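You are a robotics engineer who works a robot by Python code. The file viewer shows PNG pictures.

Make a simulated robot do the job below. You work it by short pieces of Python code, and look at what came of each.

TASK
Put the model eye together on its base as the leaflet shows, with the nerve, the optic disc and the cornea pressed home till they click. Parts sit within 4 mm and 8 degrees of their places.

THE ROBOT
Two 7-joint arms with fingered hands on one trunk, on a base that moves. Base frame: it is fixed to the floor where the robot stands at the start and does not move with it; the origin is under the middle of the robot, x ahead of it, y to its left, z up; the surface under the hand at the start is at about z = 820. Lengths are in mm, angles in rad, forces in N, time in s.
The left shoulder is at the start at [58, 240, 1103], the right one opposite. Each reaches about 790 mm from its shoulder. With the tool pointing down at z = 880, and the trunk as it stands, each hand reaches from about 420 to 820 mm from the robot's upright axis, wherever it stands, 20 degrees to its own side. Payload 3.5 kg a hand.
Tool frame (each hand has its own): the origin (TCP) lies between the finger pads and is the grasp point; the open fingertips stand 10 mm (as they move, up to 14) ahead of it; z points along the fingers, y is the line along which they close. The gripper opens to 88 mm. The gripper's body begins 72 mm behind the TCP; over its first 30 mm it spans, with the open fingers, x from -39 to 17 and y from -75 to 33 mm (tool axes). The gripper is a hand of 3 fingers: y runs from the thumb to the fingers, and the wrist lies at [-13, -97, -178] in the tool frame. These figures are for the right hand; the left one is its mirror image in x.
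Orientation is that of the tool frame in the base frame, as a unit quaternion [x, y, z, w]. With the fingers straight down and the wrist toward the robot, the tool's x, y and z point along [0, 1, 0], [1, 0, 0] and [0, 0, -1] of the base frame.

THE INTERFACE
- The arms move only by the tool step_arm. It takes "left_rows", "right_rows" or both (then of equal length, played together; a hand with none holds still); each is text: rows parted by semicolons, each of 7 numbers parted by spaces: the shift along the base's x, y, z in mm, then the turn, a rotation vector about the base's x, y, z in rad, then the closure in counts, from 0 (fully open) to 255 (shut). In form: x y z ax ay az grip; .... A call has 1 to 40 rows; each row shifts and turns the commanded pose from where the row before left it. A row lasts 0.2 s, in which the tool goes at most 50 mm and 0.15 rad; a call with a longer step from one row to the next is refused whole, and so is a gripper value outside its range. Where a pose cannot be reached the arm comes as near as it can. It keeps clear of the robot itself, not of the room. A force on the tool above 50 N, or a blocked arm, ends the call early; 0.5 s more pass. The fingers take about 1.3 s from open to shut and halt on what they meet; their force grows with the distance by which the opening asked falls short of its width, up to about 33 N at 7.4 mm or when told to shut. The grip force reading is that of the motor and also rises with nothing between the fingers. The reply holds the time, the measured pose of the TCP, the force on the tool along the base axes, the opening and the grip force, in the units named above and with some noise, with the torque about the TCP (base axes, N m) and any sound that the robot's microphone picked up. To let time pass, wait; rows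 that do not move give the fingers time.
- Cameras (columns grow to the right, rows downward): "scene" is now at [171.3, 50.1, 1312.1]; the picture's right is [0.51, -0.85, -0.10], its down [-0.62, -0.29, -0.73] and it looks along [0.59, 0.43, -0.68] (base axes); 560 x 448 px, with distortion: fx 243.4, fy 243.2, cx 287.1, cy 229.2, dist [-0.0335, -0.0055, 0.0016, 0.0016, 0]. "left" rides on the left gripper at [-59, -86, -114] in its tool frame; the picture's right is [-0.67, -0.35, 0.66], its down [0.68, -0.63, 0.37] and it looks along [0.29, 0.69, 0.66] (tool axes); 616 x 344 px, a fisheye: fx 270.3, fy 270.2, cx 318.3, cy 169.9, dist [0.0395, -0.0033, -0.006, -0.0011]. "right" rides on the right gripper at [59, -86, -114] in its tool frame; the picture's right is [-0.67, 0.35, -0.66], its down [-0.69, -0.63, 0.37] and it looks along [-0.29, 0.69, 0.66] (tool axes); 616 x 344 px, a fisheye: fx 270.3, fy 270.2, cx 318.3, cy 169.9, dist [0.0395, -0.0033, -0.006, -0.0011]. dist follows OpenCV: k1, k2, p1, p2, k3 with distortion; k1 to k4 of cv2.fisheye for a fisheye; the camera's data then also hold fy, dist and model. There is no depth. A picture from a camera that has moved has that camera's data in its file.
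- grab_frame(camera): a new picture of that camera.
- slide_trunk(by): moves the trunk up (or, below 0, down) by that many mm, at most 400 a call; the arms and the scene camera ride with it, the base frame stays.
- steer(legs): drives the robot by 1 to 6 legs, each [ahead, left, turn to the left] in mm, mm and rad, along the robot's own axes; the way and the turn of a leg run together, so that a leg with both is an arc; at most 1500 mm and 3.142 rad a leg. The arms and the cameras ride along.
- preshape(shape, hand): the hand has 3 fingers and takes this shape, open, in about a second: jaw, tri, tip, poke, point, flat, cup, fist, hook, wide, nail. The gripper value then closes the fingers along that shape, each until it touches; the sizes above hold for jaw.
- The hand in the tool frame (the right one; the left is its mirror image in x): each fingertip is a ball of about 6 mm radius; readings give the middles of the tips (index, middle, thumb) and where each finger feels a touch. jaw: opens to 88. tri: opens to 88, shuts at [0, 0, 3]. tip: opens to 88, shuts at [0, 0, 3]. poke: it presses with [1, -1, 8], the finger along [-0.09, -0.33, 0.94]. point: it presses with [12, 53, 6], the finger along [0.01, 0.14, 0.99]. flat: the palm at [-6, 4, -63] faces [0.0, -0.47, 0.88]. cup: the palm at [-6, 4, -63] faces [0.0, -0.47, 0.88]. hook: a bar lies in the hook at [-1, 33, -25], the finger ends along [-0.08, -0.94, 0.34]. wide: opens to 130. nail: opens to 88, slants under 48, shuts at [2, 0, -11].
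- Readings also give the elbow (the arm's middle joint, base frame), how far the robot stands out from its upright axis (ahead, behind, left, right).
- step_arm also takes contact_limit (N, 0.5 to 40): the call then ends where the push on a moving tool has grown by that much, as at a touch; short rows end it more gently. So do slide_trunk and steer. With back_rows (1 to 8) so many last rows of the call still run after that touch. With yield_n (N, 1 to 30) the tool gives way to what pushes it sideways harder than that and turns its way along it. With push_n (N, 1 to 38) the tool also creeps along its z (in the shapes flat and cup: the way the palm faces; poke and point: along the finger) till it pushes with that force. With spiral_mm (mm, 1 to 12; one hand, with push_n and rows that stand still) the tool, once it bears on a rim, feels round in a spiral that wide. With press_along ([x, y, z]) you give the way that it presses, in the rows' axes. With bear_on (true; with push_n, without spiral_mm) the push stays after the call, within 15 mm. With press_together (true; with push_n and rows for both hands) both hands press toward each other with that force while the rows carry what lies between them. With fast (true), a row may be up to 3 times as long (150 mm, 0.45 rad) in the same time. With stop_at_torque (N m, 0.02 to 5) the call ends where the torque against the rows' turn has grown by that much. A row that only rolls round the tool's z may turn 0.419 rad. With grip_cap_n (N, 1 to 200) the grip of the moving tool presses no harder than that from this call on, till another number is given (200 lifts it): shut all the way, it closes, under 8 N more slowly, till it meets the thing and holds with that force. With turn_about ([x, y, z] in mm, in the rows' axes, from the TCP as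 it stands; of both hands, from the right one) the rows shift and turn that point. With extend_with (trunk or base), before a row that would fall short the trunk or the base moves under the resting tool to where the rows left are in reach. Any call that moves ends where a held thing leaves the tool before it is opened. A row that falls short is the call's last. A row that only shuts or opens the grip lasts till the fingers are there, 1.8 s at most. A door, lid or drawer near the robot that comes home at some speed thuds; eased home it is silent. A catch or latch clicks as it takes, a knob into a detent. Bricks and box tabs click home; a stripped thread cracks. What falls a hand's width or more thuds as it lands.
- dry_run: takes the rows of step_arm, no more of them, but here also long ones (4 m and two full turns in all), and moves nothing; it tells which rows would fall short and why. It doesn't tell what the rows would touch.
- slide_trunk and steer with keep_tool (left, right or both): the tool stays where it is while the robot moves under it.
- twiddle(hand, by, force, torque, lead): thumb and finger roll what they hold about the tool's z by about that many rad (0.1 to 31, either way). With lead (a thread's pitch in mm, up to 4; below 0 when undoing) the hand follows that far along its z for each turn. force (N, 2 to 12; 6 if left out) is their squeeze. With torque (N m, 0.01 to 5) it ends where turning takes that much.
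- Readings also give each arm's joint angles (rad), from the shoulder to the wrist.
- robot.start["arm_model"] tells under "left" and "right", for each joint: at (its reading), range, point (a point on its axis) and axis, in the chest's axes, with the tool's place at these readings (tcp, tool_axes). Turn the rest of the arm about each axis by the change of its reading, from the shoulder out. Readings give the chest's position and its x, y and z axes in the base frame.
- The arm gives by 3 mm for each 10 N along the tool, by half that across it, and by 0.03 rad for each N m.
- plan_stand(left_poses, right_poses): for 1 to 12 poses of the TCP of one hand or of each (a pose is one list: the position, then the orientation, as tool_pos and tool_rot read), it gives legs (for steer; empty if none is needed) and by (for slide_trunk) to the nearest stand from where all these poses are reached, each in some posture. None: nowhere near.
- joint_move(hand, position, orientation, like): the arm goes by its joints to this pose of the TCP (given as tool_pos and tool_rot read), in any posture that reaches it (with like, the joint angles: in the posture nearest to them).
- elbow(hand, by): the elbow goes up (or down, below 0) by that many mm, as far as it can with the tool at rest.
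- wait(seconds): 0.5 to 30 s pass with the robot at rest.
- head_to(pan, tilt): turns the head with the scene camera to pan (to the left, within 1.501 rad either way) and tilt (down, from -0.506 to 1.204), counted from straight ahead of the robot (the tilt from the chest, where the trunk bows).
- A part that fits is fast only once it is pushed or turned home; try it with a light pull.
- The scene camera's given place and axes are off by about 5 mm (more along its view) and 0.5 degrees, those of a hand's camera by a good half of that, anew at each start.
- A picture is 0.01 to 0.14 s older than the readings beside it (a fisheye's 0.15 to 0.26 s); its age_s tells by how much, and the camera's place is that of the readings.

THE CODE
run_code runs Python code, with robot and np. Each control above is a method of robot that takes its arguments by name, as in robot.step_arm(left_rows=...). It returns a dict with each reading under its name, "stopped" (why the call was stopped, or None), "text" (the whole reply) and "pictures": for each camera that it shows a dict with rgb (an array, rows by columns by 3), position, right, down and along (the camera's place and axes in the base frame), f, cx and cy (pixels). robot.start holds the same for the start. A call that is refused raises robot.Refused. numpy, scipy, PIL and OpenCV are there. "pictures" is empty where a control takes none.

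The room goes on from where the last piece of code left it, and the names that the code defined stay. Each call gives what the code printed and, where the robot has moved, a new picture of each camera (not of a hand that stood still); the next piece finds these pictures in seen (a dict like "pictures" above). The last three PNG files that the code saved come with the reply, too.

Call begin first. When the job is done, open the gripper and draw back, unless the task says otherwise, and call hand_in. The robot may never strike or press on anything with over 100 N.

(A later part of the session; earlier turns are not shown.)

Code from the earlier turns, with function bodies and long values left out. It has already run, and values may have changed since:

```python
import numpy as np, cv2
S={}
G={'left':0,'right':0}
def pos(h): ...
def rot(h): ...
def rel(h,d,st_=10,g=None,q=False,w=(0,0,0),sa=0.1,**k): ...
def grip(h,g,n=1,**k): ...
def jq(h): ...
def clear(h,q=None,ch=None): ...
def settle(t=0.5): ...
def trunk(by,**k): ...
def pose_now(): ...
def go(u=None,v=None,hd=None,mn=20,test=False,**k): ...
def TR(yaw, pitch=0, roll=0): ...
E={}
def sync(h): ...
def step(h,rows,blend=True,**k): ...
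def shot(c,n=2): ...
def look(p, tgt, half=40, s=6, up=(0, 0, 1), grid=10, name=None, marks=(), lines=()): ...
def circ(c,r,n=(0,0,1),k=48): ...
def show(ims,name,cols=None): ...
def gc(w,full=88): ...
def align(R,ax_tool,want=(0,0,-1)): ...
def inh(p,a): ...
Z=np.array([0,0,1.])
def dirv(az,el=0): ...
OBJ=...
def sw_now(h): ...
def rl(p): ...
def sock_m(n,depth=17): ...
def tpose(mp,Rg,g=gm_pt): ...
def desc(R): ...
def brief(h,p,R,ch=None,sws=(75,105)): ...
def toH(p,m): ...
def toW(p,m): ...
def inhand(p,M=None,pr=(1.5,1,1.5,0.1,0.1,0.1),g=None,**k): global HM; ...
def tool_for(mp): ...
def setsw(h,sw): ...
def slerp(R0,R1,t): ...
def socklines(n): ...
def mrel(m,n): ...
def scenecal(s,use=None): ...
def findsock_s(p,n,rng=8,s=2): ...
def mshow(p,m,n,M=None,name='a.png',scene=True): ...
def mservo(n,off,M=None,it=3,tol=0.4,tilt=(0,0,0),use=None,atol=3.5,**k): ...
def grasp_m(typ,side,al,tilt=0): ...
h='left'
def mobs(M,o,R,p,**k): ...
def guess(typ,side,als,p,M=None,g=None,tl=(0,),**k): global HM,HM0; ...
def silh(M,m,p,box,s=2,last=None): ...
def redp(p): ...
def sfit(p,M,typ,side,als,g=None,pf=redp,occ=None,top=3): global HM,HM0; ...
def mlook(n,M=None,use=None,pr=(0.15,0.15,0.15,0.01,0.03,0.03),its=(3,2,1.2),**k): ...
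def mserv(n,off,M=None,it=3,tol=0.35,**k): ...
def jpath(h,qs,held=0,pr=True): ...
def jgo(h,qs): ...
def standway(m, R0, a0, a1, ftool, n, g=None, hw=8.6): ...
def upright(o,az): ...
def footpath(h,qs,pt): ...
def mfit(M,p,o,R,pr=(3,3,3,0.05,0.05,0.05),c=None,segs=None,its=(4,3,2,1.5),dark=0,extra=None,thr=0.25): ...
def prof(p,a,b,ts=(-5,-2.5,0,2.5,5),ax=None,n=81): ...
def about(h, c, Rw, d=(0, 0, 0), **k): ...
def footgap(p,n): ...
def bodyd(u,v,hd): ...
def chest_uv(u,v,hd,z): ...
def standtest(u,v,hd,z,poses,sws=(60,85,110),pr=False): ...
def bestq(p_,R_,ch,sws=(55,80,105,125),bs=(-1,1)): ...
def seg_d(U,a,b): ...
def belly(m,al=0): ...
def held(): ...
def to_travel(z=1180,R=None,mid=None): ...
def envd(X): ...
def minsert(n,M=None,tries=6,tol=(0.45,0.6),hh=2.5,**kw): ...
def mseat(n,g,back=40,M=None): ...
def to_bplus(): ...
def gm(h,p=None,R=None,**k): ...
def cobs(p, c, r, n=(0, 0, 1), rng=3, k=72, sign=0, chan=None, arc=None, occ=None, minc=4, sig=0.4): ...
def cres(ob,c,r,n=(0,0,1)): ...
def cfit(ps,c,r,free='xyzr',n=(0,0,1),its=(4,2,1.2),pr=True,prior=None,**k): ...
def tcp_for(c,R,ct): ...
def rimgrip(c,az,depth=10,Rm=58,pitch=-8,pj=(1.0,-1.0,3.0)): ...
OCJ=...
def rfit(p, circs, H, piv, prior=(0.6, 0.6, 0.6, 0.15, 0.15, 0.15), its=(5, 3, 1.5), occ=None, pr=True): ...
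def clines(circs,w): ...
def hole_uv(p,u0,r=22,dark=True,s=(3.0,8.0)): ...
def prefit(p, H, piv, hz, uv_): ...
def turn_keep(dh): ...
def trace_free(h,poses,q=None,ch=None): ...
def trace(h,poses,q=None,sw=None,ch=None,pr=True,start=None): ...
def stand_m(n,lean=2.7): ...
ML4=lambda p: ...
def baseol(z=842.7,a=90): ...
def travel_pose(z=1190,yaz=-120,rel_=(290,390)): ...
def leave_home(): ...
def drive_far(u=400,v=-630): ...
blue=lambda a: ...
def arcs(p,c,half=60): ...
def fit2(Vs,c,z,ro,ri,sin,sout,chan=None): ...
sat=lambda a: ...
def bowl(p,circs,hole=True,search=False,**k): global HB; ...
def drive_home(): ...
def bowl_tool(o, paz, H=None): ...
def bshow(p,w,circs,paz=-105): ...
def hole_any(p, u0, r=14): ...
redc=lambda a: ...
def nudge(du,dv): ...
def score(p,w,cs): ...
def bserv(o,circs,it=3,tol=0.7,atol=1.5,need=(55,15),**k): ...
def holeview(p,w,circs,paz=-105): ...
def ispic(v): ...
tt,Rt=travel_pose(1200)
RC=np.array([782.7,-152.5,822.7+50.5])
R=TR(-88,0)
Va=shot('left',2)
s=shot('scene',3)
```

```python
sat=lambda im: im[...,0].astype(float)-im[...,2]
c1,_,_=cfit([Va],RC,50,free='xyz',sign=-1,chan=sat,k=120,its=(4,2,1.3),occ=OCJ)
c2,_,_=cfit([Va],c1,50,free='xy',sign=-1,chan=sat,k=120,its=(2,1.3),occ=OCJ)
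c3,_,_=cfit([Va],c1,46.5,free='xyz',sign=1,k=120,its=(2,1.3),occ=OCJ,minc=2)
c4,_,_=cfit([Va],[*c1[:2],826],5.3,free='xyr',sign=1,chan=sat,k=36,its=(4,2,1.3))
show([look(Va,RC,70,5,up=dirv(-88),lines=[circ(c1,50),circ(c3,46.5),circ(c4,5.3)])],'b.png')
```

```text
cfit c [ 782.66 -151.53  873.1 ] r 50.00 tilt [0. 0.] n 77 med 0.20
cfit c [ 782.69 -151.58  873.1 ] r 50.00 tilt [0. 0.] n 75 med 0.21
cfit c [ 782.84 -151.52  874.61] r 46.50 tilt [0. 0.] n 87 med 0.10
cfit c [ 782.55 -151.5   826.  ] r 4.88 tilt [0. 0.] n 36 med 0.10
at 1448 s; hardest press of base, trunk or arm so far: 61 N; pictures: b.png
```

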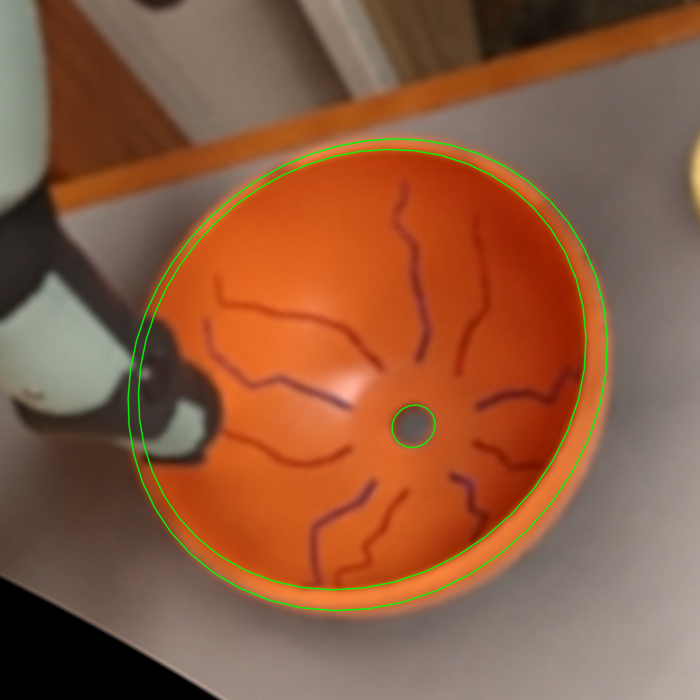

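```python
RC=np.array([782.7,-151.5,873.5]); R=E[h][1]
grip(h,gc(54),2)
t=RC-4.5*Z-R@np.array([0.8,-0.7,3.0])
gm(h,t+20*Z,R); settle(); d=t+20*Z-pos(h); print(d); rel(h,[d[0],d[1],-20+d[2]],st_=4,contact_limit=4)
for w_ in (62,66,70):
    grip(h,gc(w_),2); print(S['left_touch'],S['left_fingertips'])
Vb=shot('left',2); s=shot('scene',3)
show([look(Vb,RC,70,4,up=dirv(-88),lines=[circ(RC,50),circ(RC,46.5)]),look(s,RC+10*Z,70,4,lines=[circ(RC,50)])],'a.png')
```

```text
left p=[ 783.7 -155.7  943.1] F=[ 0.6  0.8 -0.8] T=[ 0.01 -0.01  0.01] open=52.6 ff=0.0
err 2.6 mm 0.2 deg q [ 1.17  1.28 -2.    1.5  -0.63  0.87  0.77] sw 137 ('bwall', 56) left p=[ 784.3 -151.6  891.1] F=[ 0.  -0.4 -0.9] T=[-0.06  0.01  0.02] open=53.7 ff=0.1
[-2.08 -0.53  0.4 ]
left p=[ 782.  -151.3  874.1] F=[ 0.2  0.2 -0.3] T=[ 0.02 -0.01  0.05] open=53.7 ff=0.1
left p=[ 781.9 -151.1  874.1] F=[-0.6  0.5  0.1] T=[-0.01  0.    0.01] open=62.2 ff=0.1
[[-6.8, -0.2, 1.7], [7.0, -2.3, 5.8], [-1.2, -1.7, 0.7]] [[-5.0, 36.6, 3.5], [8.9, 36.6, 2.5], [0.1, -37.9, 3.1]]
left p=[ 781.9 -151.2  874.2] F=[ 0.9  0.1 -0.3] T=[-0.01  0.    0.02] open=65.7 ff=0.0
[None, [11.2, 46.6, 0.8], [-2.1, -46.0, 0.6]] [[-5.2, 38.5, 3.1], [9.2, 38.7, 2.9], [0.7, -38.8, 2.6]]
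left p=[ 781.  -151.9  873.2] F=[-0.2  0.5  0.6] T=[-0.03  0.01 -0.01] open=69.9 ff=0.0
[None, [11.2, 47.1, 2.5], [-3.1, -45.7, 2.1]] [[-4.8, 39.4, 3.5], [8.7, 40.2, 4.4], [0.7, -38.8, 2.6]]
at 1456 s; hardest press of base, trunk or arm so far: 61 N; pictures: scene, left, a.png
```

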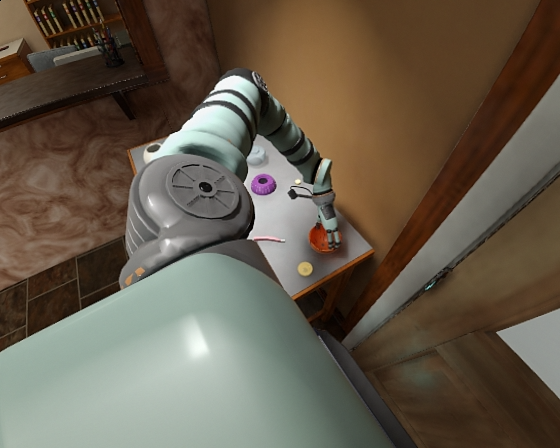

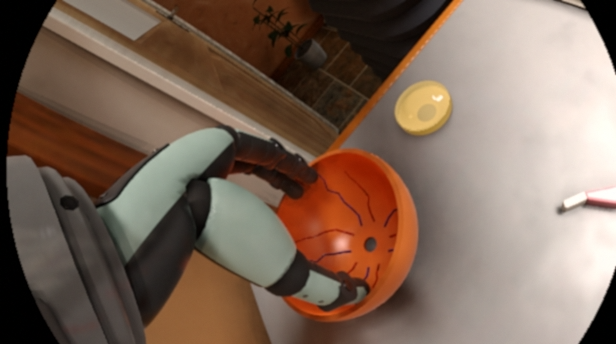

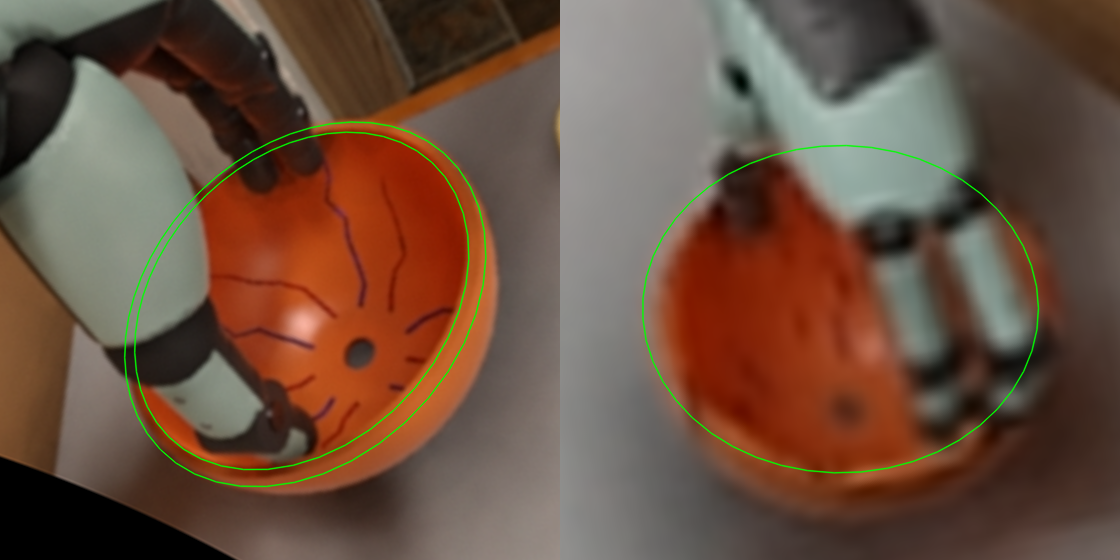

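```python
for w_ in (76,82):
    grip(h,gc(w_),2); print(S['left_touch'],S['left_fingertips'])
rel(h,(0,0,8),st_=3); settle(); print(S['left_touch'],S['left_fingertips'])
Vc=shot('left',2); s=shot('scene',3)
c1,_,_=cfit([Vc],RC+6*Z,46.5,free='xyzab',sign=1,k=120,its=(4,2,1.3),occ=OCJ,minc=2)
show([look(Vc,RC,70,4,up=dirv(-88),lines=[circ(RC+8*Z,50),circ(RC+8*Z,46.5),circ(RC-40*Z,5)]),look(s,RC+10*Z,70,4,lines=[circ(RC,50)])],'a.png')
```

```text
left p=[ 782.1 -151.5  873.3] F=[0.  1.  3.8] T=[-0.01 -0.01 -0.03] open=75.3 ff=0.0
[[-3.5, 46.4, 2.2], [12.4, 46.6, 4.1], [-3.2, -46.9, 2.3]] [[-5.1, 42.5, 4.8], [9.3, 41.2, 3.6], [0.4, -39.1, 3.1]]
left p=[ 781.6 -151.9  873.3] F=[0.3 0.3 2.2] T=[-0.04 -0.06 -0.02] open=79.9 ff=0.0
[[-4.3, 51.2, 7.2], [11.3, 50.3, 6.0], [-3.4, -43.0, 3.6]] [[-4.7, 44.9, 4.5], [9.3, 44.5, 4.5], [-1.4, -36.3, 5.2]]
left p=[ 783.3 -152.4  880.6] F=[ 0.9  0.9 -0.9] T=[-0.02  0.01 -0.03] open=79.1 ff=0.0
[[-2.8, 49.0, 6.9], [11.9, 48.1, 5.2], [-3.2, -43.1, 9.8]] [[-5.6, 44.0, 4.3], [8.6, 43.2, 5.0], [-1.0, -37.5, 4.4]]
cfit c [ 785.96 -152.39  881.2 ] r 46.50 tilt [ 0.63 -0.84] n 72 med 0.08
at 1463 s; hardest press of base, trunk or arm so far: 61 N; pictures: scene, left, a.png
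```

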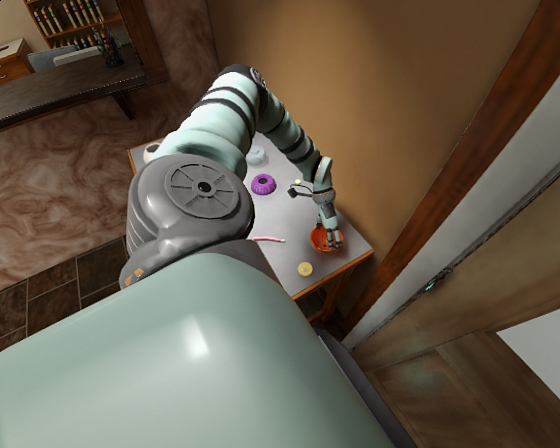

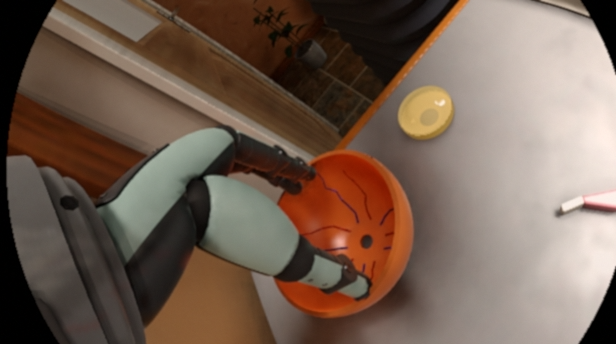

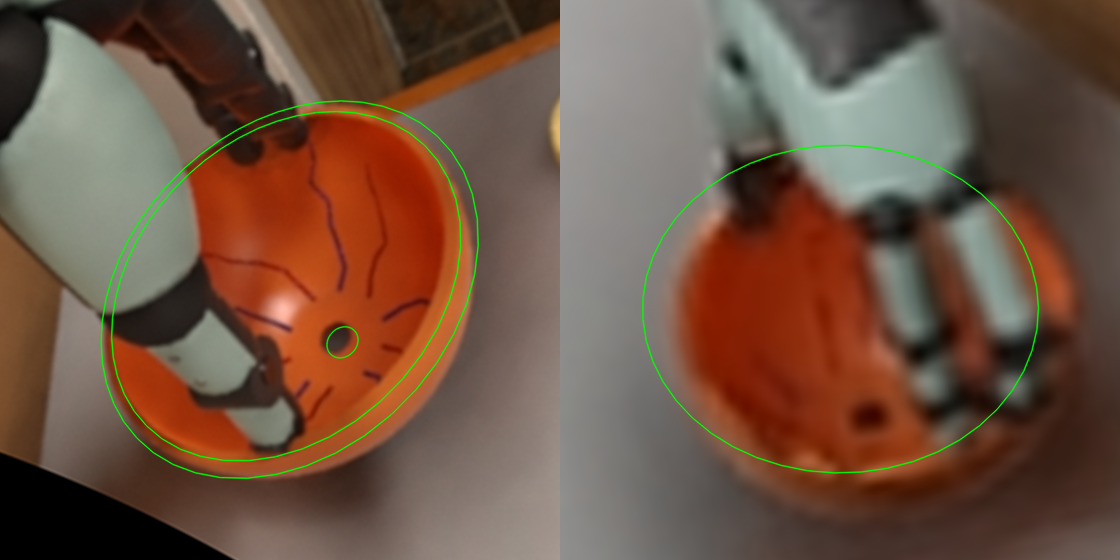

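```python
RET=[(50.8,46.5,dict(sign=1,k=120,rmax=2.5,minc=2)),(50.8,50,dict(sign=-1,k=120,rmax=2.5,chan=sat)),(3.3,4.9,dict(sign=1,k=36,rmax=3,chan=sat))]
def retpose(p,c0,n0=Z):
    c1,_,n=cfit([p],c0,46.5,free='xyzab',n=n0,sign=1,k=120,its=(3,2,1.3),occ=OCJ,minc=2,pr=False)
    Rt=rot(h); return c1,n,Rt.T@(c1-pos(h)),Rt.T@n
print(retpose(Vc,c1))
settle(10)
p=shot('left',2); a=retpose(p,c1); print(a)
for i in range(3):
    r=step(h,[[0,0,15,0,0,0,G[h]],[0,0,-15,0,0,0,G[h]],[12,0,0,0,0,0,G[h]],[-12,0,0,0,0,0,G[h]],[0,12,0,0,0,0,G[h]],[0,-12,0,0,0,0,G[h]]]); 
settle(1); print(S['left_touch'],S['left_fingertips'])
p=shot('left',2); a=retpose(p,c1); print(a)
```

```text
(array([ 785.97, -152.41,  881.19]), array([ 0.01, -0.01,  1.  ]), array([ 2.67,  0.1 , -0.78]), array([ 0.01,  0.01, -1.  ]))
(array([ 786.85, -154.6 ,  880.81]), array([-0.05,  0.  ,  1.  ]), array([ 3.47,  2.31, -0.4 ]), array([-0.05, -0.01, -1.  ]))
[[-8.8, 51.9, 6.2], [9.5, 52.8, 3.5], [-1.4, -40.8, 8.3]] [[-4.9, 47.1, 3.1], [9.0, 46.7, 3.4], [-0.5, -36.3, 4.7]]
(array([ 785.91, -153.94,  879.65]), array([-0.03,  0.02,  1.  ]), array([5.03, 2.5 , 0.66]), array([-0.03, -0.02, -1.  ]))
at 1481 s; hardest press of base, trunk or arm so far: 61 N; pictures: scene
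```

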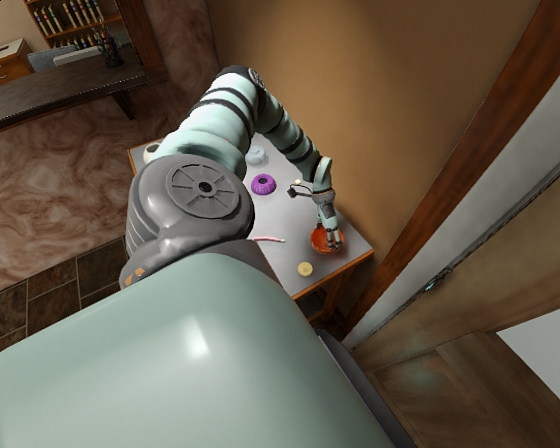

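```python
rel(h,(0,0,-6),st_=2,contact_limit=3.5)
grip(h,gc(66),2); grip(h,gc(52),2)
p=shot('left',2); a=retpose(p,[785.5,-153.5,873.5]); print(a)
c=a[0].copy(); c[2]=873.5; R=E[h][1]
t=c-8*Z-R@np.array([0.8,-0.7,3.0]); settle(); rel(h,t-pos(h),st_=3,contact_limit=4)
for w_ in (62,68,74):
    grip(h,gc(w_),2); print(S['left_touch'],S['left_fingertips'])
rel(h,(0,0,8),st_=4); print(S['left_touch'],S['left_fingertips'])
p=shot('left',2); a=retpose(p,c+7*Z); print(a)
settle(10); p=shot('left',2); a=retpose(p,a[0]); print(a); print(S['left_touch'],S['left_fingertips'])
```

```text
left p=[ 782.5 -151.5  878.3] F=[0.1 0.6 0.5] T=[ 0.02 -0.03  0.01] open=81.3 ff=0.0 STOP:stopped in row 3 (left hand): the force on the tool changed by as much as was asked; the commanded pose now lies on the row's line, as far along as the tool got
left p=[ 782.5 -151.7  878.7] F=[ 0.6  0.7 -0.6] T=[0.   0.   0.02] open=74.8 ff=32.6
left p=[ 782.5 -151.7  878.6] F=[ 0.1  0.3 -0.3] T=[0.03 0.01 0.02] open=52.7 ff=0.1
(array([ 787.81, -156.15,  871.33]), array([0.02, 0.02, 1.  ]), array([5.15, 4.62, 7.28]), array([ 0.02, -0.02, -1.  ]))
left p=[ 787.4 -156.   869. ] F=[0.4 0.  0.9] T=[ 0.02  0.   -0.04] open=52.7 ff=0.1
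left p=[ 787.5 -156.   869.1] F=[ 0.6  0.5 -0.2] T=[-0.02 -0.01 -0.02] open=62.7 ff=0.0
[None, [11.1, 47.1, -2.4], None] [[-4.6, 36.8, 3.1], [8.8, 37.3, 4.1], [0.6, -36.6, 3.2]]
left p=[ 785.8 -156.5  869.7] F=[-0.1 -0.2  1.2] T=[-0.06 -0.02 -0.03] open=65.8 ff=0.0
[None, [11.5, 48.3, -1.5], [-0.4, -45.1, -6.9]] [[-4.7, 38.4, 3.2], [8.2, 38.6, 2.6], [-0.2, -38.3, 3.1]]
left p=[ 785.7 -156.5  869.2] F=[ 0.1 -0.7  5.2] T=[-0.15 -0.08 -0.05] open=72.3 ff=0.1
[[-7.6, 47.2, 2.0], [10.6, 48.7, 2.2], [-2.0, -45.7, 1.9]] [[-4.9, 41.0, 3.5], [9.3, 40.4, 4.4], [-0.1, -39.4, 2.4]]
left p=[ 784.9 -156.3  875.6] F=[-0.2  0.  -0.5] T=[ 0.    0.03 -0.01] open=73.1 ff=0.0
[[-7.9, 45.6, 1.9], [12.2, 45.6, 4.2], [-3.2, -47.6, 1.7]] [[-5.8, 39.7, 3.7], [9.3, 40.4, 4.4], [-0.3, -39.4, 3.8]]
(array([ 787.61, -154.46,  881.96]), array([ 0.06, -0.05,  1.  ]), array([ 2.59, -1.66, -6.45]), array([ 0.06,  0.05, -1.  ]))
(array([ 789.19, -154.74,  879.51]), array([-0.01, -0.06,  1.  ]), array([ 4.15, -1.32, -4.  ]), array([-0.01,  0.06, -1.  ]))
[[-6.6, 48.6, 4.4], [13.5, 49.3, 4.0], [-1.7, -45.9, 0.7]] [[-4.6, 42.5, 4.3], [8.7, 42.6, 3.0], [0.5, -39.6, 1.9]]
at 1502 s; hardest press of base, trunk or arm so far: 61 N; pictures: scene, left
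```

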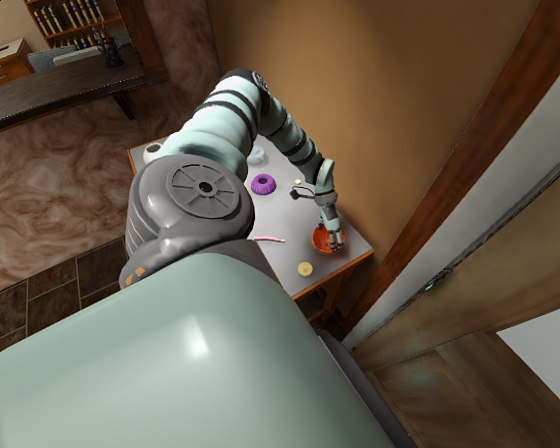

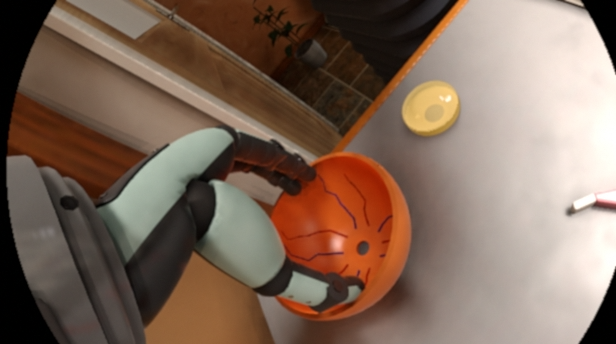

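```python
HB0=None
def retfull(p,c0,n0=Z):
    # joint fit of inner rim and hole
    from scipy.optimize import least_squares
    c=np.array(c0,float); n=np.array(n0,float)
    for rng in (3,2,1.3):
        obs=[(z-50.8,r,cobs(p,c+n*(z-50.8),r,n,min(rng,kw['rmax']),occ=OCJ,**{k:v for k,v in kw.items() if k!='rmax'})) for z,r,kw in (RET[0],RET[2])]
        def f(x):
            n_=np.array([x[3],x[4],1.]); n_/=np.linalg.norm(n_)
            return np.concatenate([cres(o,x[:3]+n_*z,r,n_) for z,r,o in obs if o])
        x=least_squares(f,[*c,n[0]/n[2],n[1]/n[2]],loss='soft_l1',f_scale=0.3).x; c=x[:3]; n=np.array([x[3],x[4],1.]); n/=np.linalg.norm(n)
    Rt=p['Rt'] if 'Rt' in p else rot(h)
    print('ret rim',c,'tilt',np.degrees(n[:2]),'n',[len(o) for _,_,o in obs],'in hand',rot(h).T@(c-pos(h)),np.degrees((rot(h).T@n)[:2])); return c,n
c,n=retfull(p,a[0],a[1])
for i in range(3):
    settle(6); p=shot('left',2); c,n=retfull(p,c,n); print(S['left_touch'],S['left_fingertips'],S['left_opening'])
show([look(p,c,70,4,up=dirv(-88),lines=[circ(c,50,n),circ(c,46.5,n),circ(c-47.5*n,4.9,n)])],'a.png')
```

```text
ret rim [ 789.46 -155.01  878.95] tilt [-0.82 -1.9 ] n [78, 36] in hand [ 4.41 -1.05 -3.43] [-0.65  1.88]
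ret rim [ 789.37 -154.76  878.97] tilt [-1.55 -2.14] n [78, 36] in hand [ 4.33 -1.3  -3.45] [-1.39  2.09]
[[-7.0, 48.0, 4.3], [13.3, 49.7, 5.7], [0.4, -46.1, 0.2]] [[-4.8, 42.8, 2.7], [9.1, 42.9, 2.8], [2.2, -39.2, 2.0]] 71.1
ret rim [ 788.97 -154.48  878.6 ] tilt [-1.28 -2.23] n [79, 36] in hand [ 3.93 -1.59 -3.09] [-1.12  2.19]
[[-6.5, 47.4, 5.3], [13.4, 47.7, 5.2], [-1.3, -44.3, 0.1]] [[-4.6, 42.7, 3.8], [8.7, 43.0, 3.8], [-0.7, -39.4, 2.5]] 72.5
ret rim [ 789.75 -155.03  878.74] tilt [-1.53 -1.95] n [78, 36] in hand [ 4.7  -1.12 -3.02] [-1.37  1.9 ]
[[-7.2, 47.7, 5.0], [11.8, 49.1, 5.6], [0.8, -44.6, -0.3]] [[-5.3, 43.1, 2.6], [9.2, 43.1, 3.4], [0.3, -39.2, 2.3]] 73.2
at 1522 s; hardest press of base, trunk or arm so far: 61 N; pictures: scene, a.png
```

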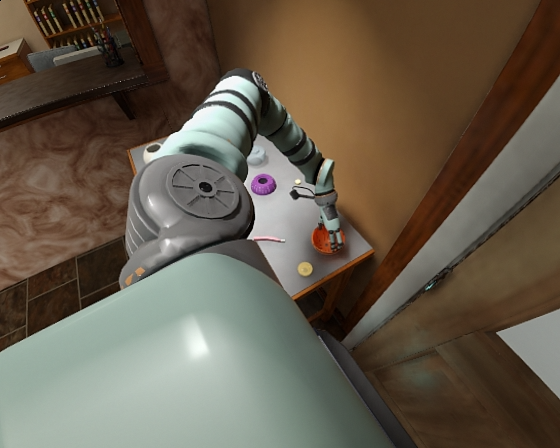

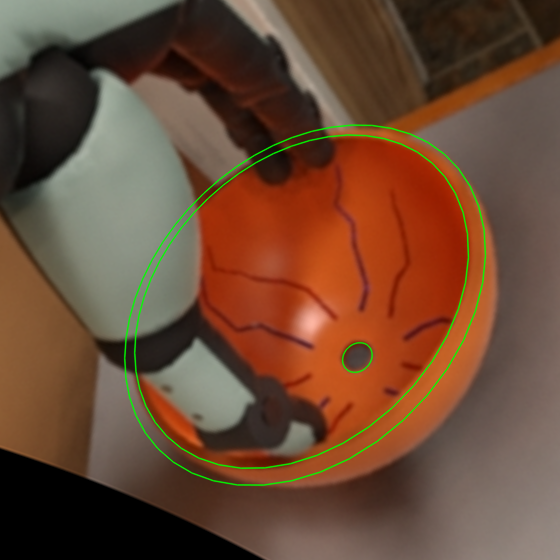

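```python
rel(h,(0,0,-5),st_=2,contact_limit=3.5)
grip(h,gc(62),2); grip(h,gc(52),2)
rel(h,(0,0,30),st_=10); 
p=shot('left',2); c,n=retfull(p,[789,-155,873.5])
RC=c.copy(); RC[2]=873.5
az=-90; R=TR(az,-4); pt=RC+dirv(az)*48.0-10*Z; t=pt-R@np.array([1.0,-1.0,3.0])
print(t,trace(h,[(t+30*Z,R),(t,R)]))
gm(h,t+30*Z,R,g=gc(24)); grip(h,gc(24),2)
settle(); d=t+30*Z-pos(h); rel(h,[d[0],d[1],d[2]-30],st_=6,contact_limit=4)
p=shot('left',2); s=shot('scene',2)
show([look(p,RC,70,4,up=dirv(-88),lines=[circ(RC,50),circ(RC,46.5)]),look(s,RC+10*Z,70,4,lines=[circ(RC,50)])],'a.png')
```

```text
left p=[ 786.8 -157.3  874.5] F=[-0.9  0.2 -0.2] T=[ 0.02  0.   -0.02] open=71.8 ff=0.1 STOP:stopped in row 3 (left hand): the force on the tool changed by as much as was asked; the commanded pose now lies on the row's line, as far along as the tool got
left p=[ 786.7 -157.4  874.6] F=[0.3 0.4 0.3] T=[ 0.02  0.01 -0.02] open=59.2 ff=0.0
left p=[ 786.7 -157.4  874.6] F=[-0.3 -0.4  0.9] T=[0.   0.01 0.  ] open=53.5 ff=0.0
left p=[ 786.1 -159.6  905. ] F=[ 0.2  0.1 -1.1] T=[-0.02 -0.03  0.02] open=53.4 ff=0.1
ret rim [ 791.24 -157.06  873.5 ] tilt [ 0.54 -0.27] n [80, 36] in hand [ 5.19 -2.48 31.92] [0.76 0.29]
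    [ 1.28  1.21 -2.07  1.66 -0.73  0.67  1.07] (0.49, 3) ('bwall', 52) e 0.000
    [ 1.19  1.15 -2.03  1.57 -0.72  0.66  1.02] (0.49, 3) ('bwall', 52) e 0.000
[ 790.24 -206.26  866.42] (array([ 1.19,  1.15, -2.03,  1.57, -0.72,  0.66,  1.02]), (0.49, 3), ('bwall', 52), np.float64(0.0004470914688371912))
err 0.9 mm 0.6 deg q [ 1.28  1.23 -2.07  1.68 -0.74  0.67  1.08] sw 134 ('bwall', 55) left p=[ 789.6 -205.6  896.3] F=[ 0.6 -0.1  0.5] T=[-0.02  0.01  0.01] open=23.3 ff=0.1
left p=[ 789.7 -205.7  896.3] F=[ 0.5  0.4 -0.9] T=[0.04 0.02 0.02] open=23.2 ff=0.1
left p=[ 789.8 -207.   867.3] F=[-0.4 -0.5  0. ] T=[-0.01  0.01 -0.02] open=23.2 ff=0.0
at 1531 s; hardest press of base, trunk or arm so far: 61 N; pictures: scene, left, a.png
```

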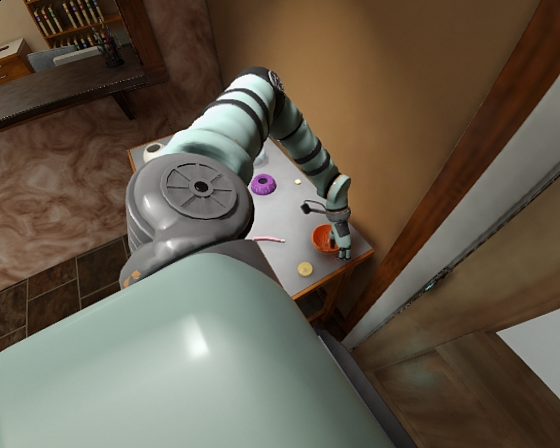

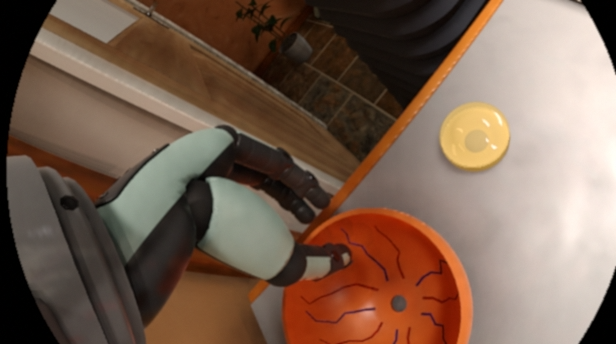

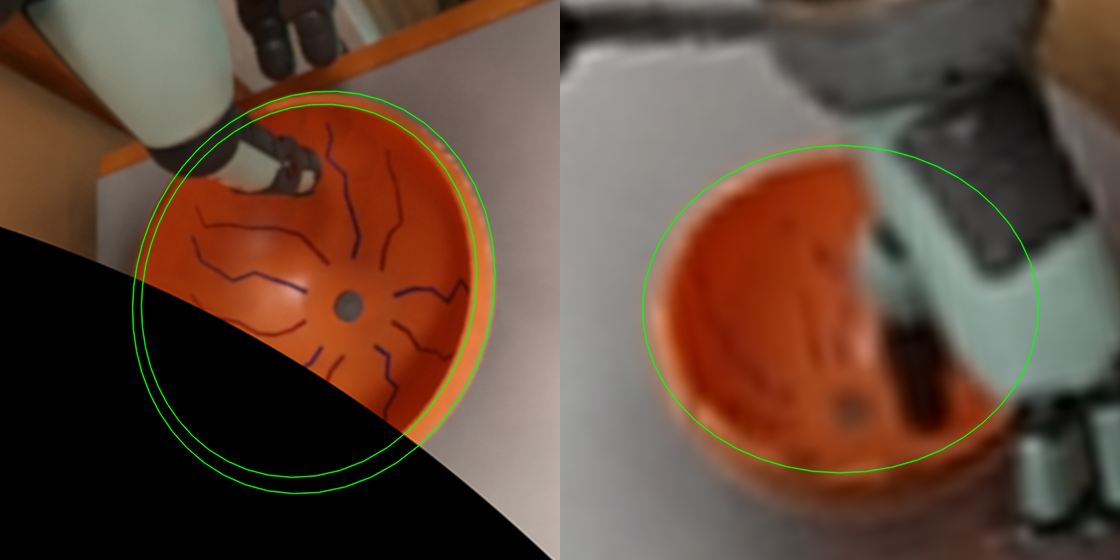

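```python
LV=[Va,p]
grip(h,gc(12),2,grip_cap_n=25); grip(h,255,3); print(S['left_touch'])
rel(h,(0,0,15),st_=4); settle(2); print(S['left_touch'])
p=shot('left',2); s=shot('scene',2)
c,n=retfull(p,RC+13*Z)
show([look(p,RC,70,4,up=dirv(-88),lines=[circ(c,50,n),circ(c,46.5,n),circ(c-47.5*n,4.9,n)]),look(s,RC+10*Z,70,4,lines=[circ(RC,50)])],'a.png')
```

```text
left p=[ 789.9 -207.1  867.5] F=[ 0.3 -1.2  0.3] T=[-0.03  0.    0.  ] open=10.2 ff=0.1
left p=[ 789.9 -207.   867.4] F=[1.2 0.3 0. ] T=[-0.04 -0.02  0.02] open=0.0 ff=25.4
[[-4.3, 0.8, 2.9], [9.7, 1.9, 1.1], [-0.2, -0.7, 1.8]]
left p=[ 790.4 -207.1  883.4] F=[ 0.   0.2 -0.7] T=[-0.02  0.    0.03] open=0.0 ff=25.4
[[-4.0, 0.8, 2.6], [10.3, 2.3, 2.0], [0.7, -1.6, 1.8]]
ret rim [ 793.57 -159.75  888.25] tilt [-0.75  3.27] n [38, 36] in hand [  3.84 -47.65  -1.35] [-1.06 -7.5 ]
at 1538 s; hardest press of base, trunk or arm so far: 61 N; pictures: scene, left, a.png
```

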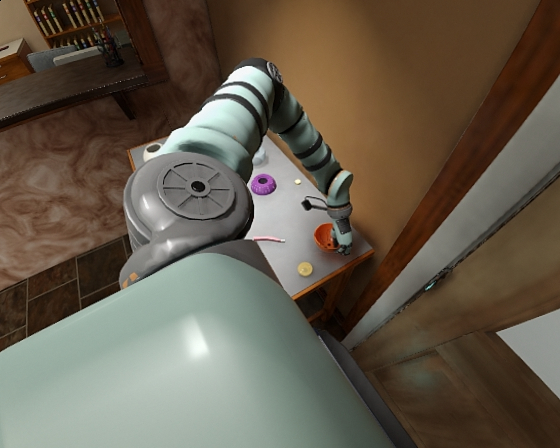

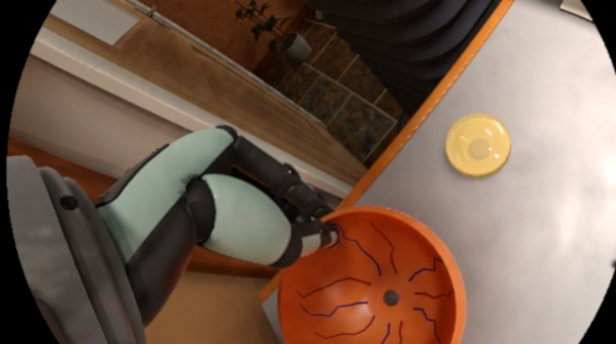

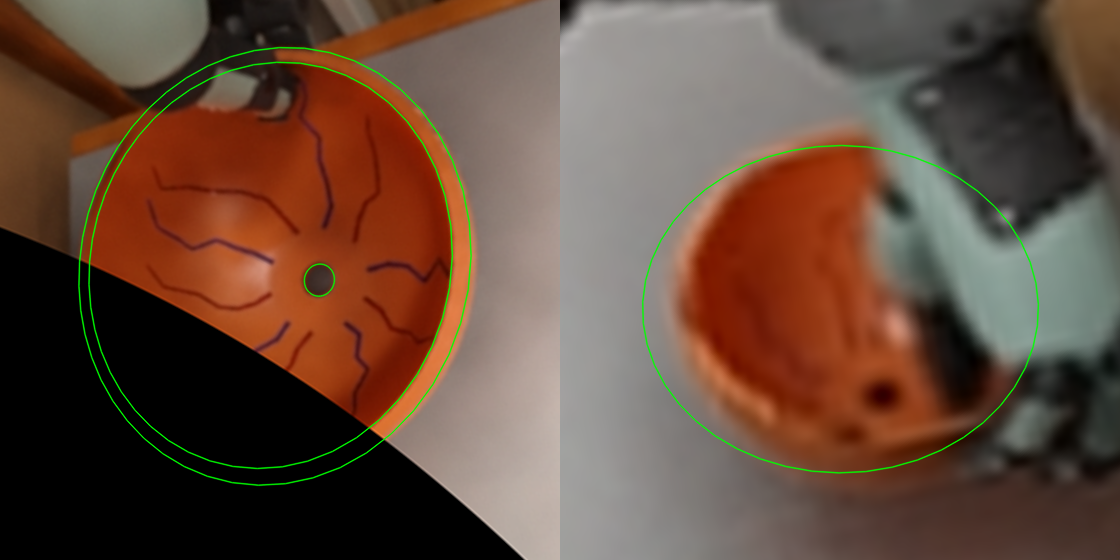

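```python
OBJ.pop('ret',None)
to_travel(1200,TR(-118,-4)); held(); print(jq(h),sw_now(h),clear(h))
```

```text
elbow -36 None sw 122 [ 1.06  1.29 -1.72  1.71 -1.11  0.81  1.3 ] ('bwall', 54)
elbow -47 None sw 107 [ 0.87  1.5  -1.21  1.86 -1.39  1.35  1.11] ('bwall', 53)
err 2.5 mm 0.2 deg q [ 1.12  1.83 -1.05  1.89 -1.44  2.07  0.6 ] sw 102 ('bwall', 79) left p=[ 720.2 -126.9 1201.5] F=[ 0.8  0.6 -0.5] T=[-0.01 -0.01  0.02] open=0.0 ff=25.2
touch [[-5.0, 0.4, 3.2], [7.7, -0.3, 2.9], [-2.3, -2.1, 2.2]] open 0.0
[ 1.12  1.83 -1.05  1.89 -1.44  2.07  0.6 ] 101.60675850572795 {'ledge': 784, 'lwall': 971, 'bwall': 79, 'door': 191, 'leaf': 163, 'easel': 246, 'table': 420, 'sclera2': 685, 'vit': 513, 'cil': 467, 'gland': 392, 'eye': 613, 'm270': 603, 'm0': 677, 'm90': 700, 'm180': 630}
at 1547 s; hardest press of base, trunk or arm so far: 61 N; pictures: scene, left
```

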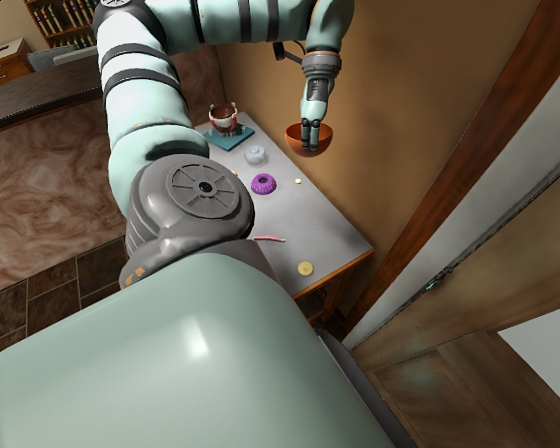

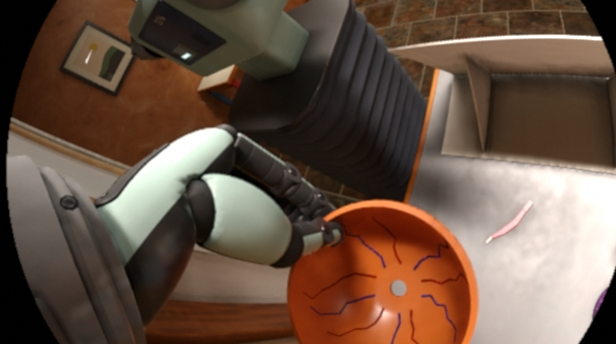

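```python
drive_home(); print(pose_now(),pos(h),jq(h),sw_now(h),clear(h))
```

```text
way [  10.   -627.43    0.29] {'lbwall': 79, 'legs': 36}
at [  16.22 -624.72    0.29]
err 3.7 mm 0.1 deg q [ 1.23  1.54 -1.08  1.56 -1.66  2.25  0.51] sw 95 ('leaf', 186) left p=[ 418.4 -173.5 1199.6] F=[ 1.4  0.2 -0.5] T=[-0.01  0.04  0.01] open=0.0 ff=24.9
way [16.42 58.    0.29] {'col': 66, 'legs': 52}
at [15.38 59.43  0.63]
touch [[-5.1, 0.0, 3.2], [9.2, 1.5, 3.3], [-1.3, -1.6, 2.9]] open 0.0
way [ 12.29  59.71 -30.  ] {'col': 43}
at [ 11.25  57.65 -30.14]
way [ 10.   200.   -30.14] {'col': 44}
at [ 12.13 204.52 -30.31]
way [ 36.   200.   -30.31] {'col': 23}
at [ 34.86 199.1  -29.97]
touch [[-5.8, 0.6, 3.3], [9.1, 0.5, 3.5], [-0.7, -2.0, 2.5]] open 0.0
[ 34.86 199.1  -29.97] [ 418.9  460.4 1197.7] [ 1.08  1.82 -1.01  1.9  -1.44  2.06  0.61] 101.48123627490537 {'ledge': 259, 'lwall': 253, 'bwall': 283, 'door': 817, 'leaf': 328, 'easel': 443, 'table': 435, 'sclera2': 400, 'vit': 458, 'cil': 518, 'gland': 439, 'eye': 357, 'm270': 385, 'm0': 414, 'm90': 378, 'm180': 347}
at 1564 s; hardest press of base, trunk or arm so far: 61 N; pictures: scene, right, left
```

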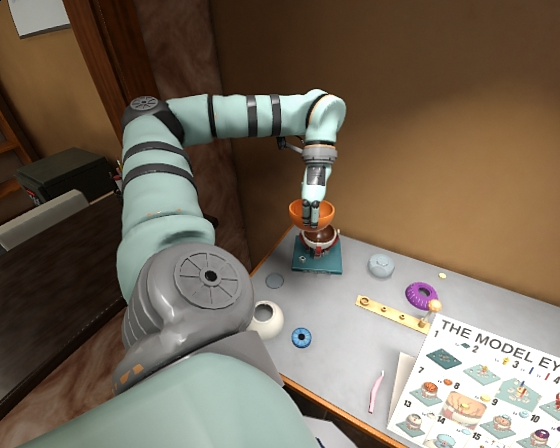

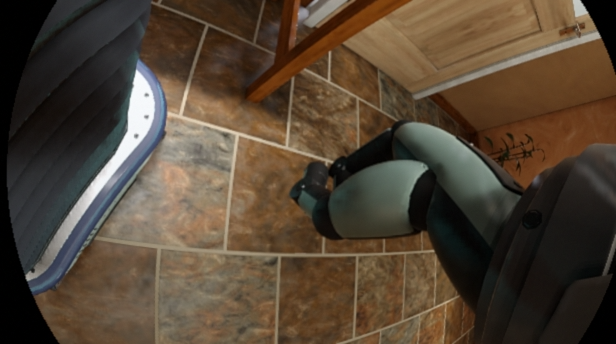

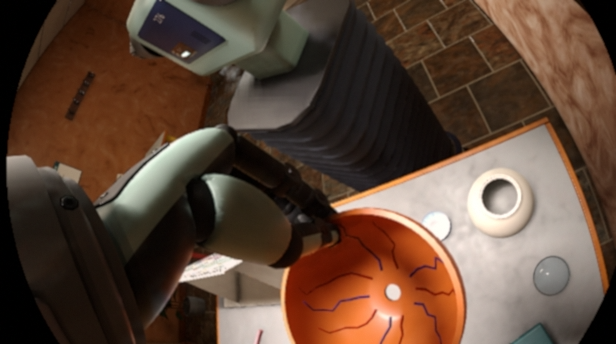

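```python
ch=chest_uv(45,213,-30,1120)
for az in (-110,-95,-80,-65,-50,-30,-10,10,30):
    R=TR(az,0); print(az,[bestq(np.array(t),R,ch,sws=(80,100,115,130)) for t in ([662.7,559.3,942],[662.7,559.3,1015],[520,400,869])])
```

```text
-110 [(51, 115, array([ 1.41,  1.31, -1.56,  0.45, -1.42,  2.27,  0.22]), 0.41, ('bwall', 51)), (38, 115, array([ 1.61,  1.3 , -1.71,  0.33, -1.6 ,  2.56,  0.04]), 0.3, ('bwall', 51)), (42, 115, array([ 1.2 ,  1.69, -1.42,  1.81, -1.04,  1.13,  1.28]), 0.7, ('m180', 42))]
-95 [(58, 80, array([ 0.98,  1.37, -0.6 ,  0.73, -1.82,  2.13,  0.74]), 0.7, ('eye', 58)), (73, 80, array([ 1.2 ,  1.44, -0.75,  0.69, -1.87,  2.3 ,  0.69]), 0.57, ('bwall', 73)), (46, 115, array([ 1.  ,  1.75, -1.22,  1.91, -1.03,  0.92,  1.59]), 0.61, ('m180', 46))]
-80 [(57, 100, array([ 0.98,  1.56, -0.91,  0.96, -1.27,  1.66,  1.17]), 0.93, ('m90', 57)), (80, 100, array([ 1.3 ,  1.63, -1.17,  0.94, -1.29,  1.8 ,  1.16]), 0.9, ('ledge', 96)), (56, 115, array([ 0.68,  1.8 , -0.91,  2.  ,  2.4 , -0.72, -0.79]), 0.46, ('m180', 56))]
-65 [(55, 115, array([ 1.25,  1.72, -1.41,  1.17, -0.92,  1.26,  1.48]), 0.85, ('m90', 55)), (80, 100, array([ 1.07,  1.73, -0.94,  1.13, -1.22,  1.53,  1.56]), 0.84, ('ledge', 80)), (55, 115, array([ 0.35,  1.82, -0.58,  2.09, -1.37,  0.56,  2.51]), 0.42, ('ledge', 60))]
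-50 [(55, 115, array([ 1.09,  1.8 , -1.26,  1.34, -0.95,  1.01,  1.88]), 0.77, ('m90', 55)), (70, 100, array([ 0.68,  1.79, -0.54,  1.28, -1.26,  1.3 ,  1.97]), 0.78, ('ledge', 70)), (43, 115, array([ 0.14,  1.83, -0.37,  2.18,  1.55, -0.52,  0.34]), 0.34, ('ledge', 60))]
-30 [(55, 115, array([ 0.67,  1.86, -0.82,  1.51,  2.34, -0.77, -0.2 ]), 0.52, ('m90', 55)), (67, 115, array([-0.19,  1.98,  0.14,  1.42, -1.13,  0.93,  2.48]), 0.52, ('ledge', 109)), (28, 115, array([ 0.27,  1.84, -0.51,  2.3 , -2.44,  0.72, -2.32]), 0.22, ('ledge', 62))]
-10 [(58, 115, array([ 0.53,  1.89, -0.66,  1.65,  1.85, -0.73,  0.54]), 0.67, ('eye', 58)), (73, 115, array([ 0.37,  2.  , -0.39,  1.61,  2.08, -0.87,  0.47]), 0.56, ('ledge', 114)), (14, 115, array([ 1.  ,  1.81, -1.25,  2.4 ,  0.95, -1.06,  1.81]), 0.11, ('ledge', 74))]
10 [(57, 115, array([ 1.55,  1.89, -1.68,  1.76,  1.5 , -0.9 ,  1.23]), 0.68, ('eye', 57)), (71, 115, array([ 0.05,  2.01, -0.04,  1.66,  1.8 , -1.03,  1.11]), 0.55, ('ledge', 120)), (14, 100, array([ 0.57,  1.6 , -0.68,  2.4 ,  1.19, -1.63,  2.18]), 0.11, ('ledge', 31))]
30 [(55, 115, array([ 1.78,  1.81, -1.91,  1.77,  1.45, -1.19,  1.75]), 0.66, ('m180', 55)), (78, 100, array([ 0.73,  1.81, -0.53,  1.72,  1.67, -1.54,  1.67]), 0.75, ('ledge', 78)), (20, 80, array([ 0.49,  1.29, -0.46,  2.35,  1.5 , -2.32,  2.65]), 0.16, ('ledge', 41))]
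at 1564 s; hardest press of base, trunk or arm so far: 61 N; pictures: none, as the robot has not moved
```

```python
gm(h,[500,380,1200],TR(-105,-4),ch=3); setsw(h,112); sync(h)
trunk(1120-S['chest position'][2]); sync(h); print(pos(h),jq(h),sw_now(h),min(clear(h).items(),key=lambda x:x[1]))
nudge(10,14)
p=shot('left',2); c,n=retfull(p,inh(p,np.array([3.84,-47.65,-1.35])),rot(h)@np.array([-0.02,-0.13,-1]))
show([look(p,c,70,4,up=dirv(-88),lines=[circ(c,50,n),circ(c,46.5,n),circ(c-47.5*n,4.9,n)])],'a.png')
```

```text
err 3.0 mm 0.3 deg q [ 1.1   1.62 -0.94  1.76 -1.35  1.59  1.58] sw 94 ('ledge', 244) left p=[ 498.1  377.7 1199.4] F=[ 0.3 -0.5 -0.2] T=[-0.08  0.02  0.03] open=0.0 ff=25.3
elbow 70 None sw 111 [ 1.95  1.65 -1.99  1.77 -1.05  1.37  1.48] ('bwall', 252)
trunk None [27.8, 193.3, 1116.9] [0.1652, -0.0628, 0.9843] [-195.0, 260.0]
[ 499.3  377.8 1022.4] [ 1.36  1.87 -1.11  1.95 -1.18  1.48  1.59] 101.72010808976663 ('ledge', 106)
None [ 47.62 210.64 -29.97]
ret rim [ 515.45  423.62 1022.5 ] tilt [3.68 7.81] n [52, 36] in hand [  3.77 -48.81   1.28] [  1.19 -12.3 ]
at 1575 s; hardest press of base, trunk or arm so far: 61 N; pictures: scene, right, left, a.png
```

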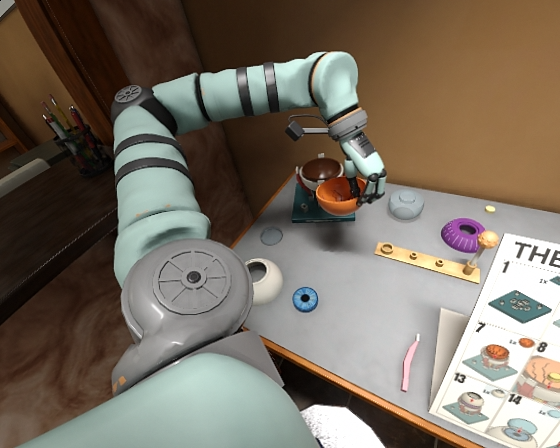

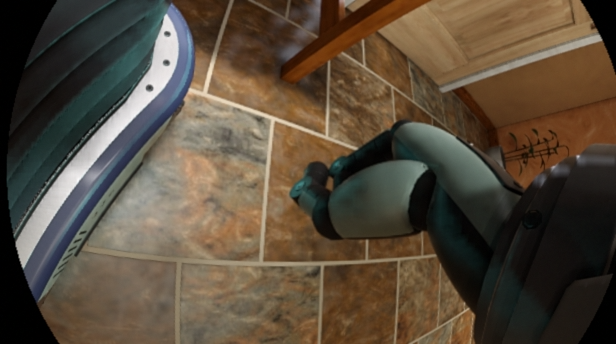

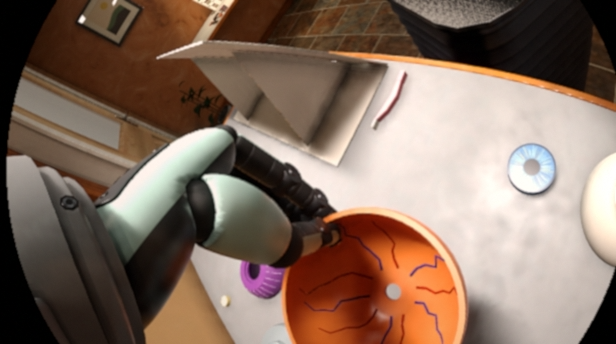

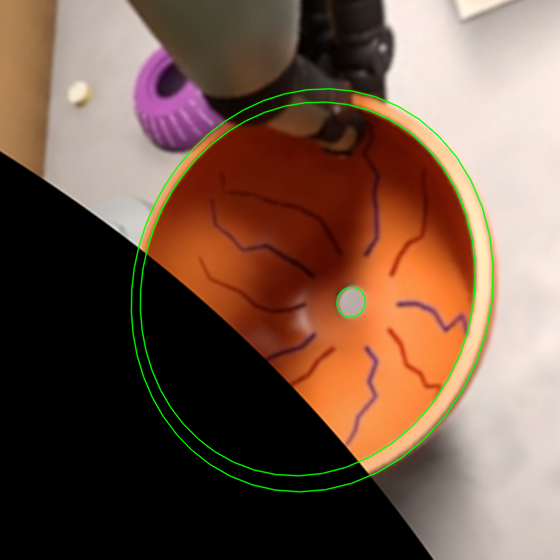

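```python
R0=rot(h); hc=R0.T@(c-pos(h)); hn=R0.T@n
R=align(R0,hn,Z); print(desc(R))
tgt=np.array([515,400,873.5]); t=tgt-R@hc
print(trace(h,[(t+25*Z,R),(t,R)],sw=115))
setsw(h,113); sync(h)
gm(h,t+22*Z,R,ch=3)
p=shot('left',2); c,n=retfull(p,inh(p,hc),rot(h)@hn)
```

```text
y az -105 z az 70 el -78
    [ 1.74  1.66 -1.85  2.07 -1.35  0.96  1.91] (-0.0, 3) ('ledge', 119) e 0.001
    [ 1.57  1.63 -1.74  2.06 -1.4   0.93  1.93] (-0.0, 3) ('ledge', 109) e 0.001
(array([ 1.19,  1.62, -1.27,  2.06, -1.52,  1.06,  1.95]), (0.44, 4), ('ledge', 80), np.float64(6.484435436309108e-05))
elbow 55 None sw 106 [ 2.55  1.83 -2.38  1.98 -1.13  1.35  1.61] ('ledge', 127)
err 1.6 mm 0.2 deg q [ 2.03  1.63 -2.19  2.08 -1.26  0.87  1.88] sw 120 ('m180', 128) left p=[498.9 355.9 886.9] F=[-0.6  0.2  0.2] T=[-0.02  0.02  0.  ] open=0.0 ff=24.9
ret rim [516.4  400.22 896.16] tilt [ 1.4  -0.49] n [51, 36] in hand [  5.66 -48.26   1.36] [  2.64 -12.21]
at 1580 s; hardest press of base, trunk or arm so far: 61 N; pictures: scene, left
```

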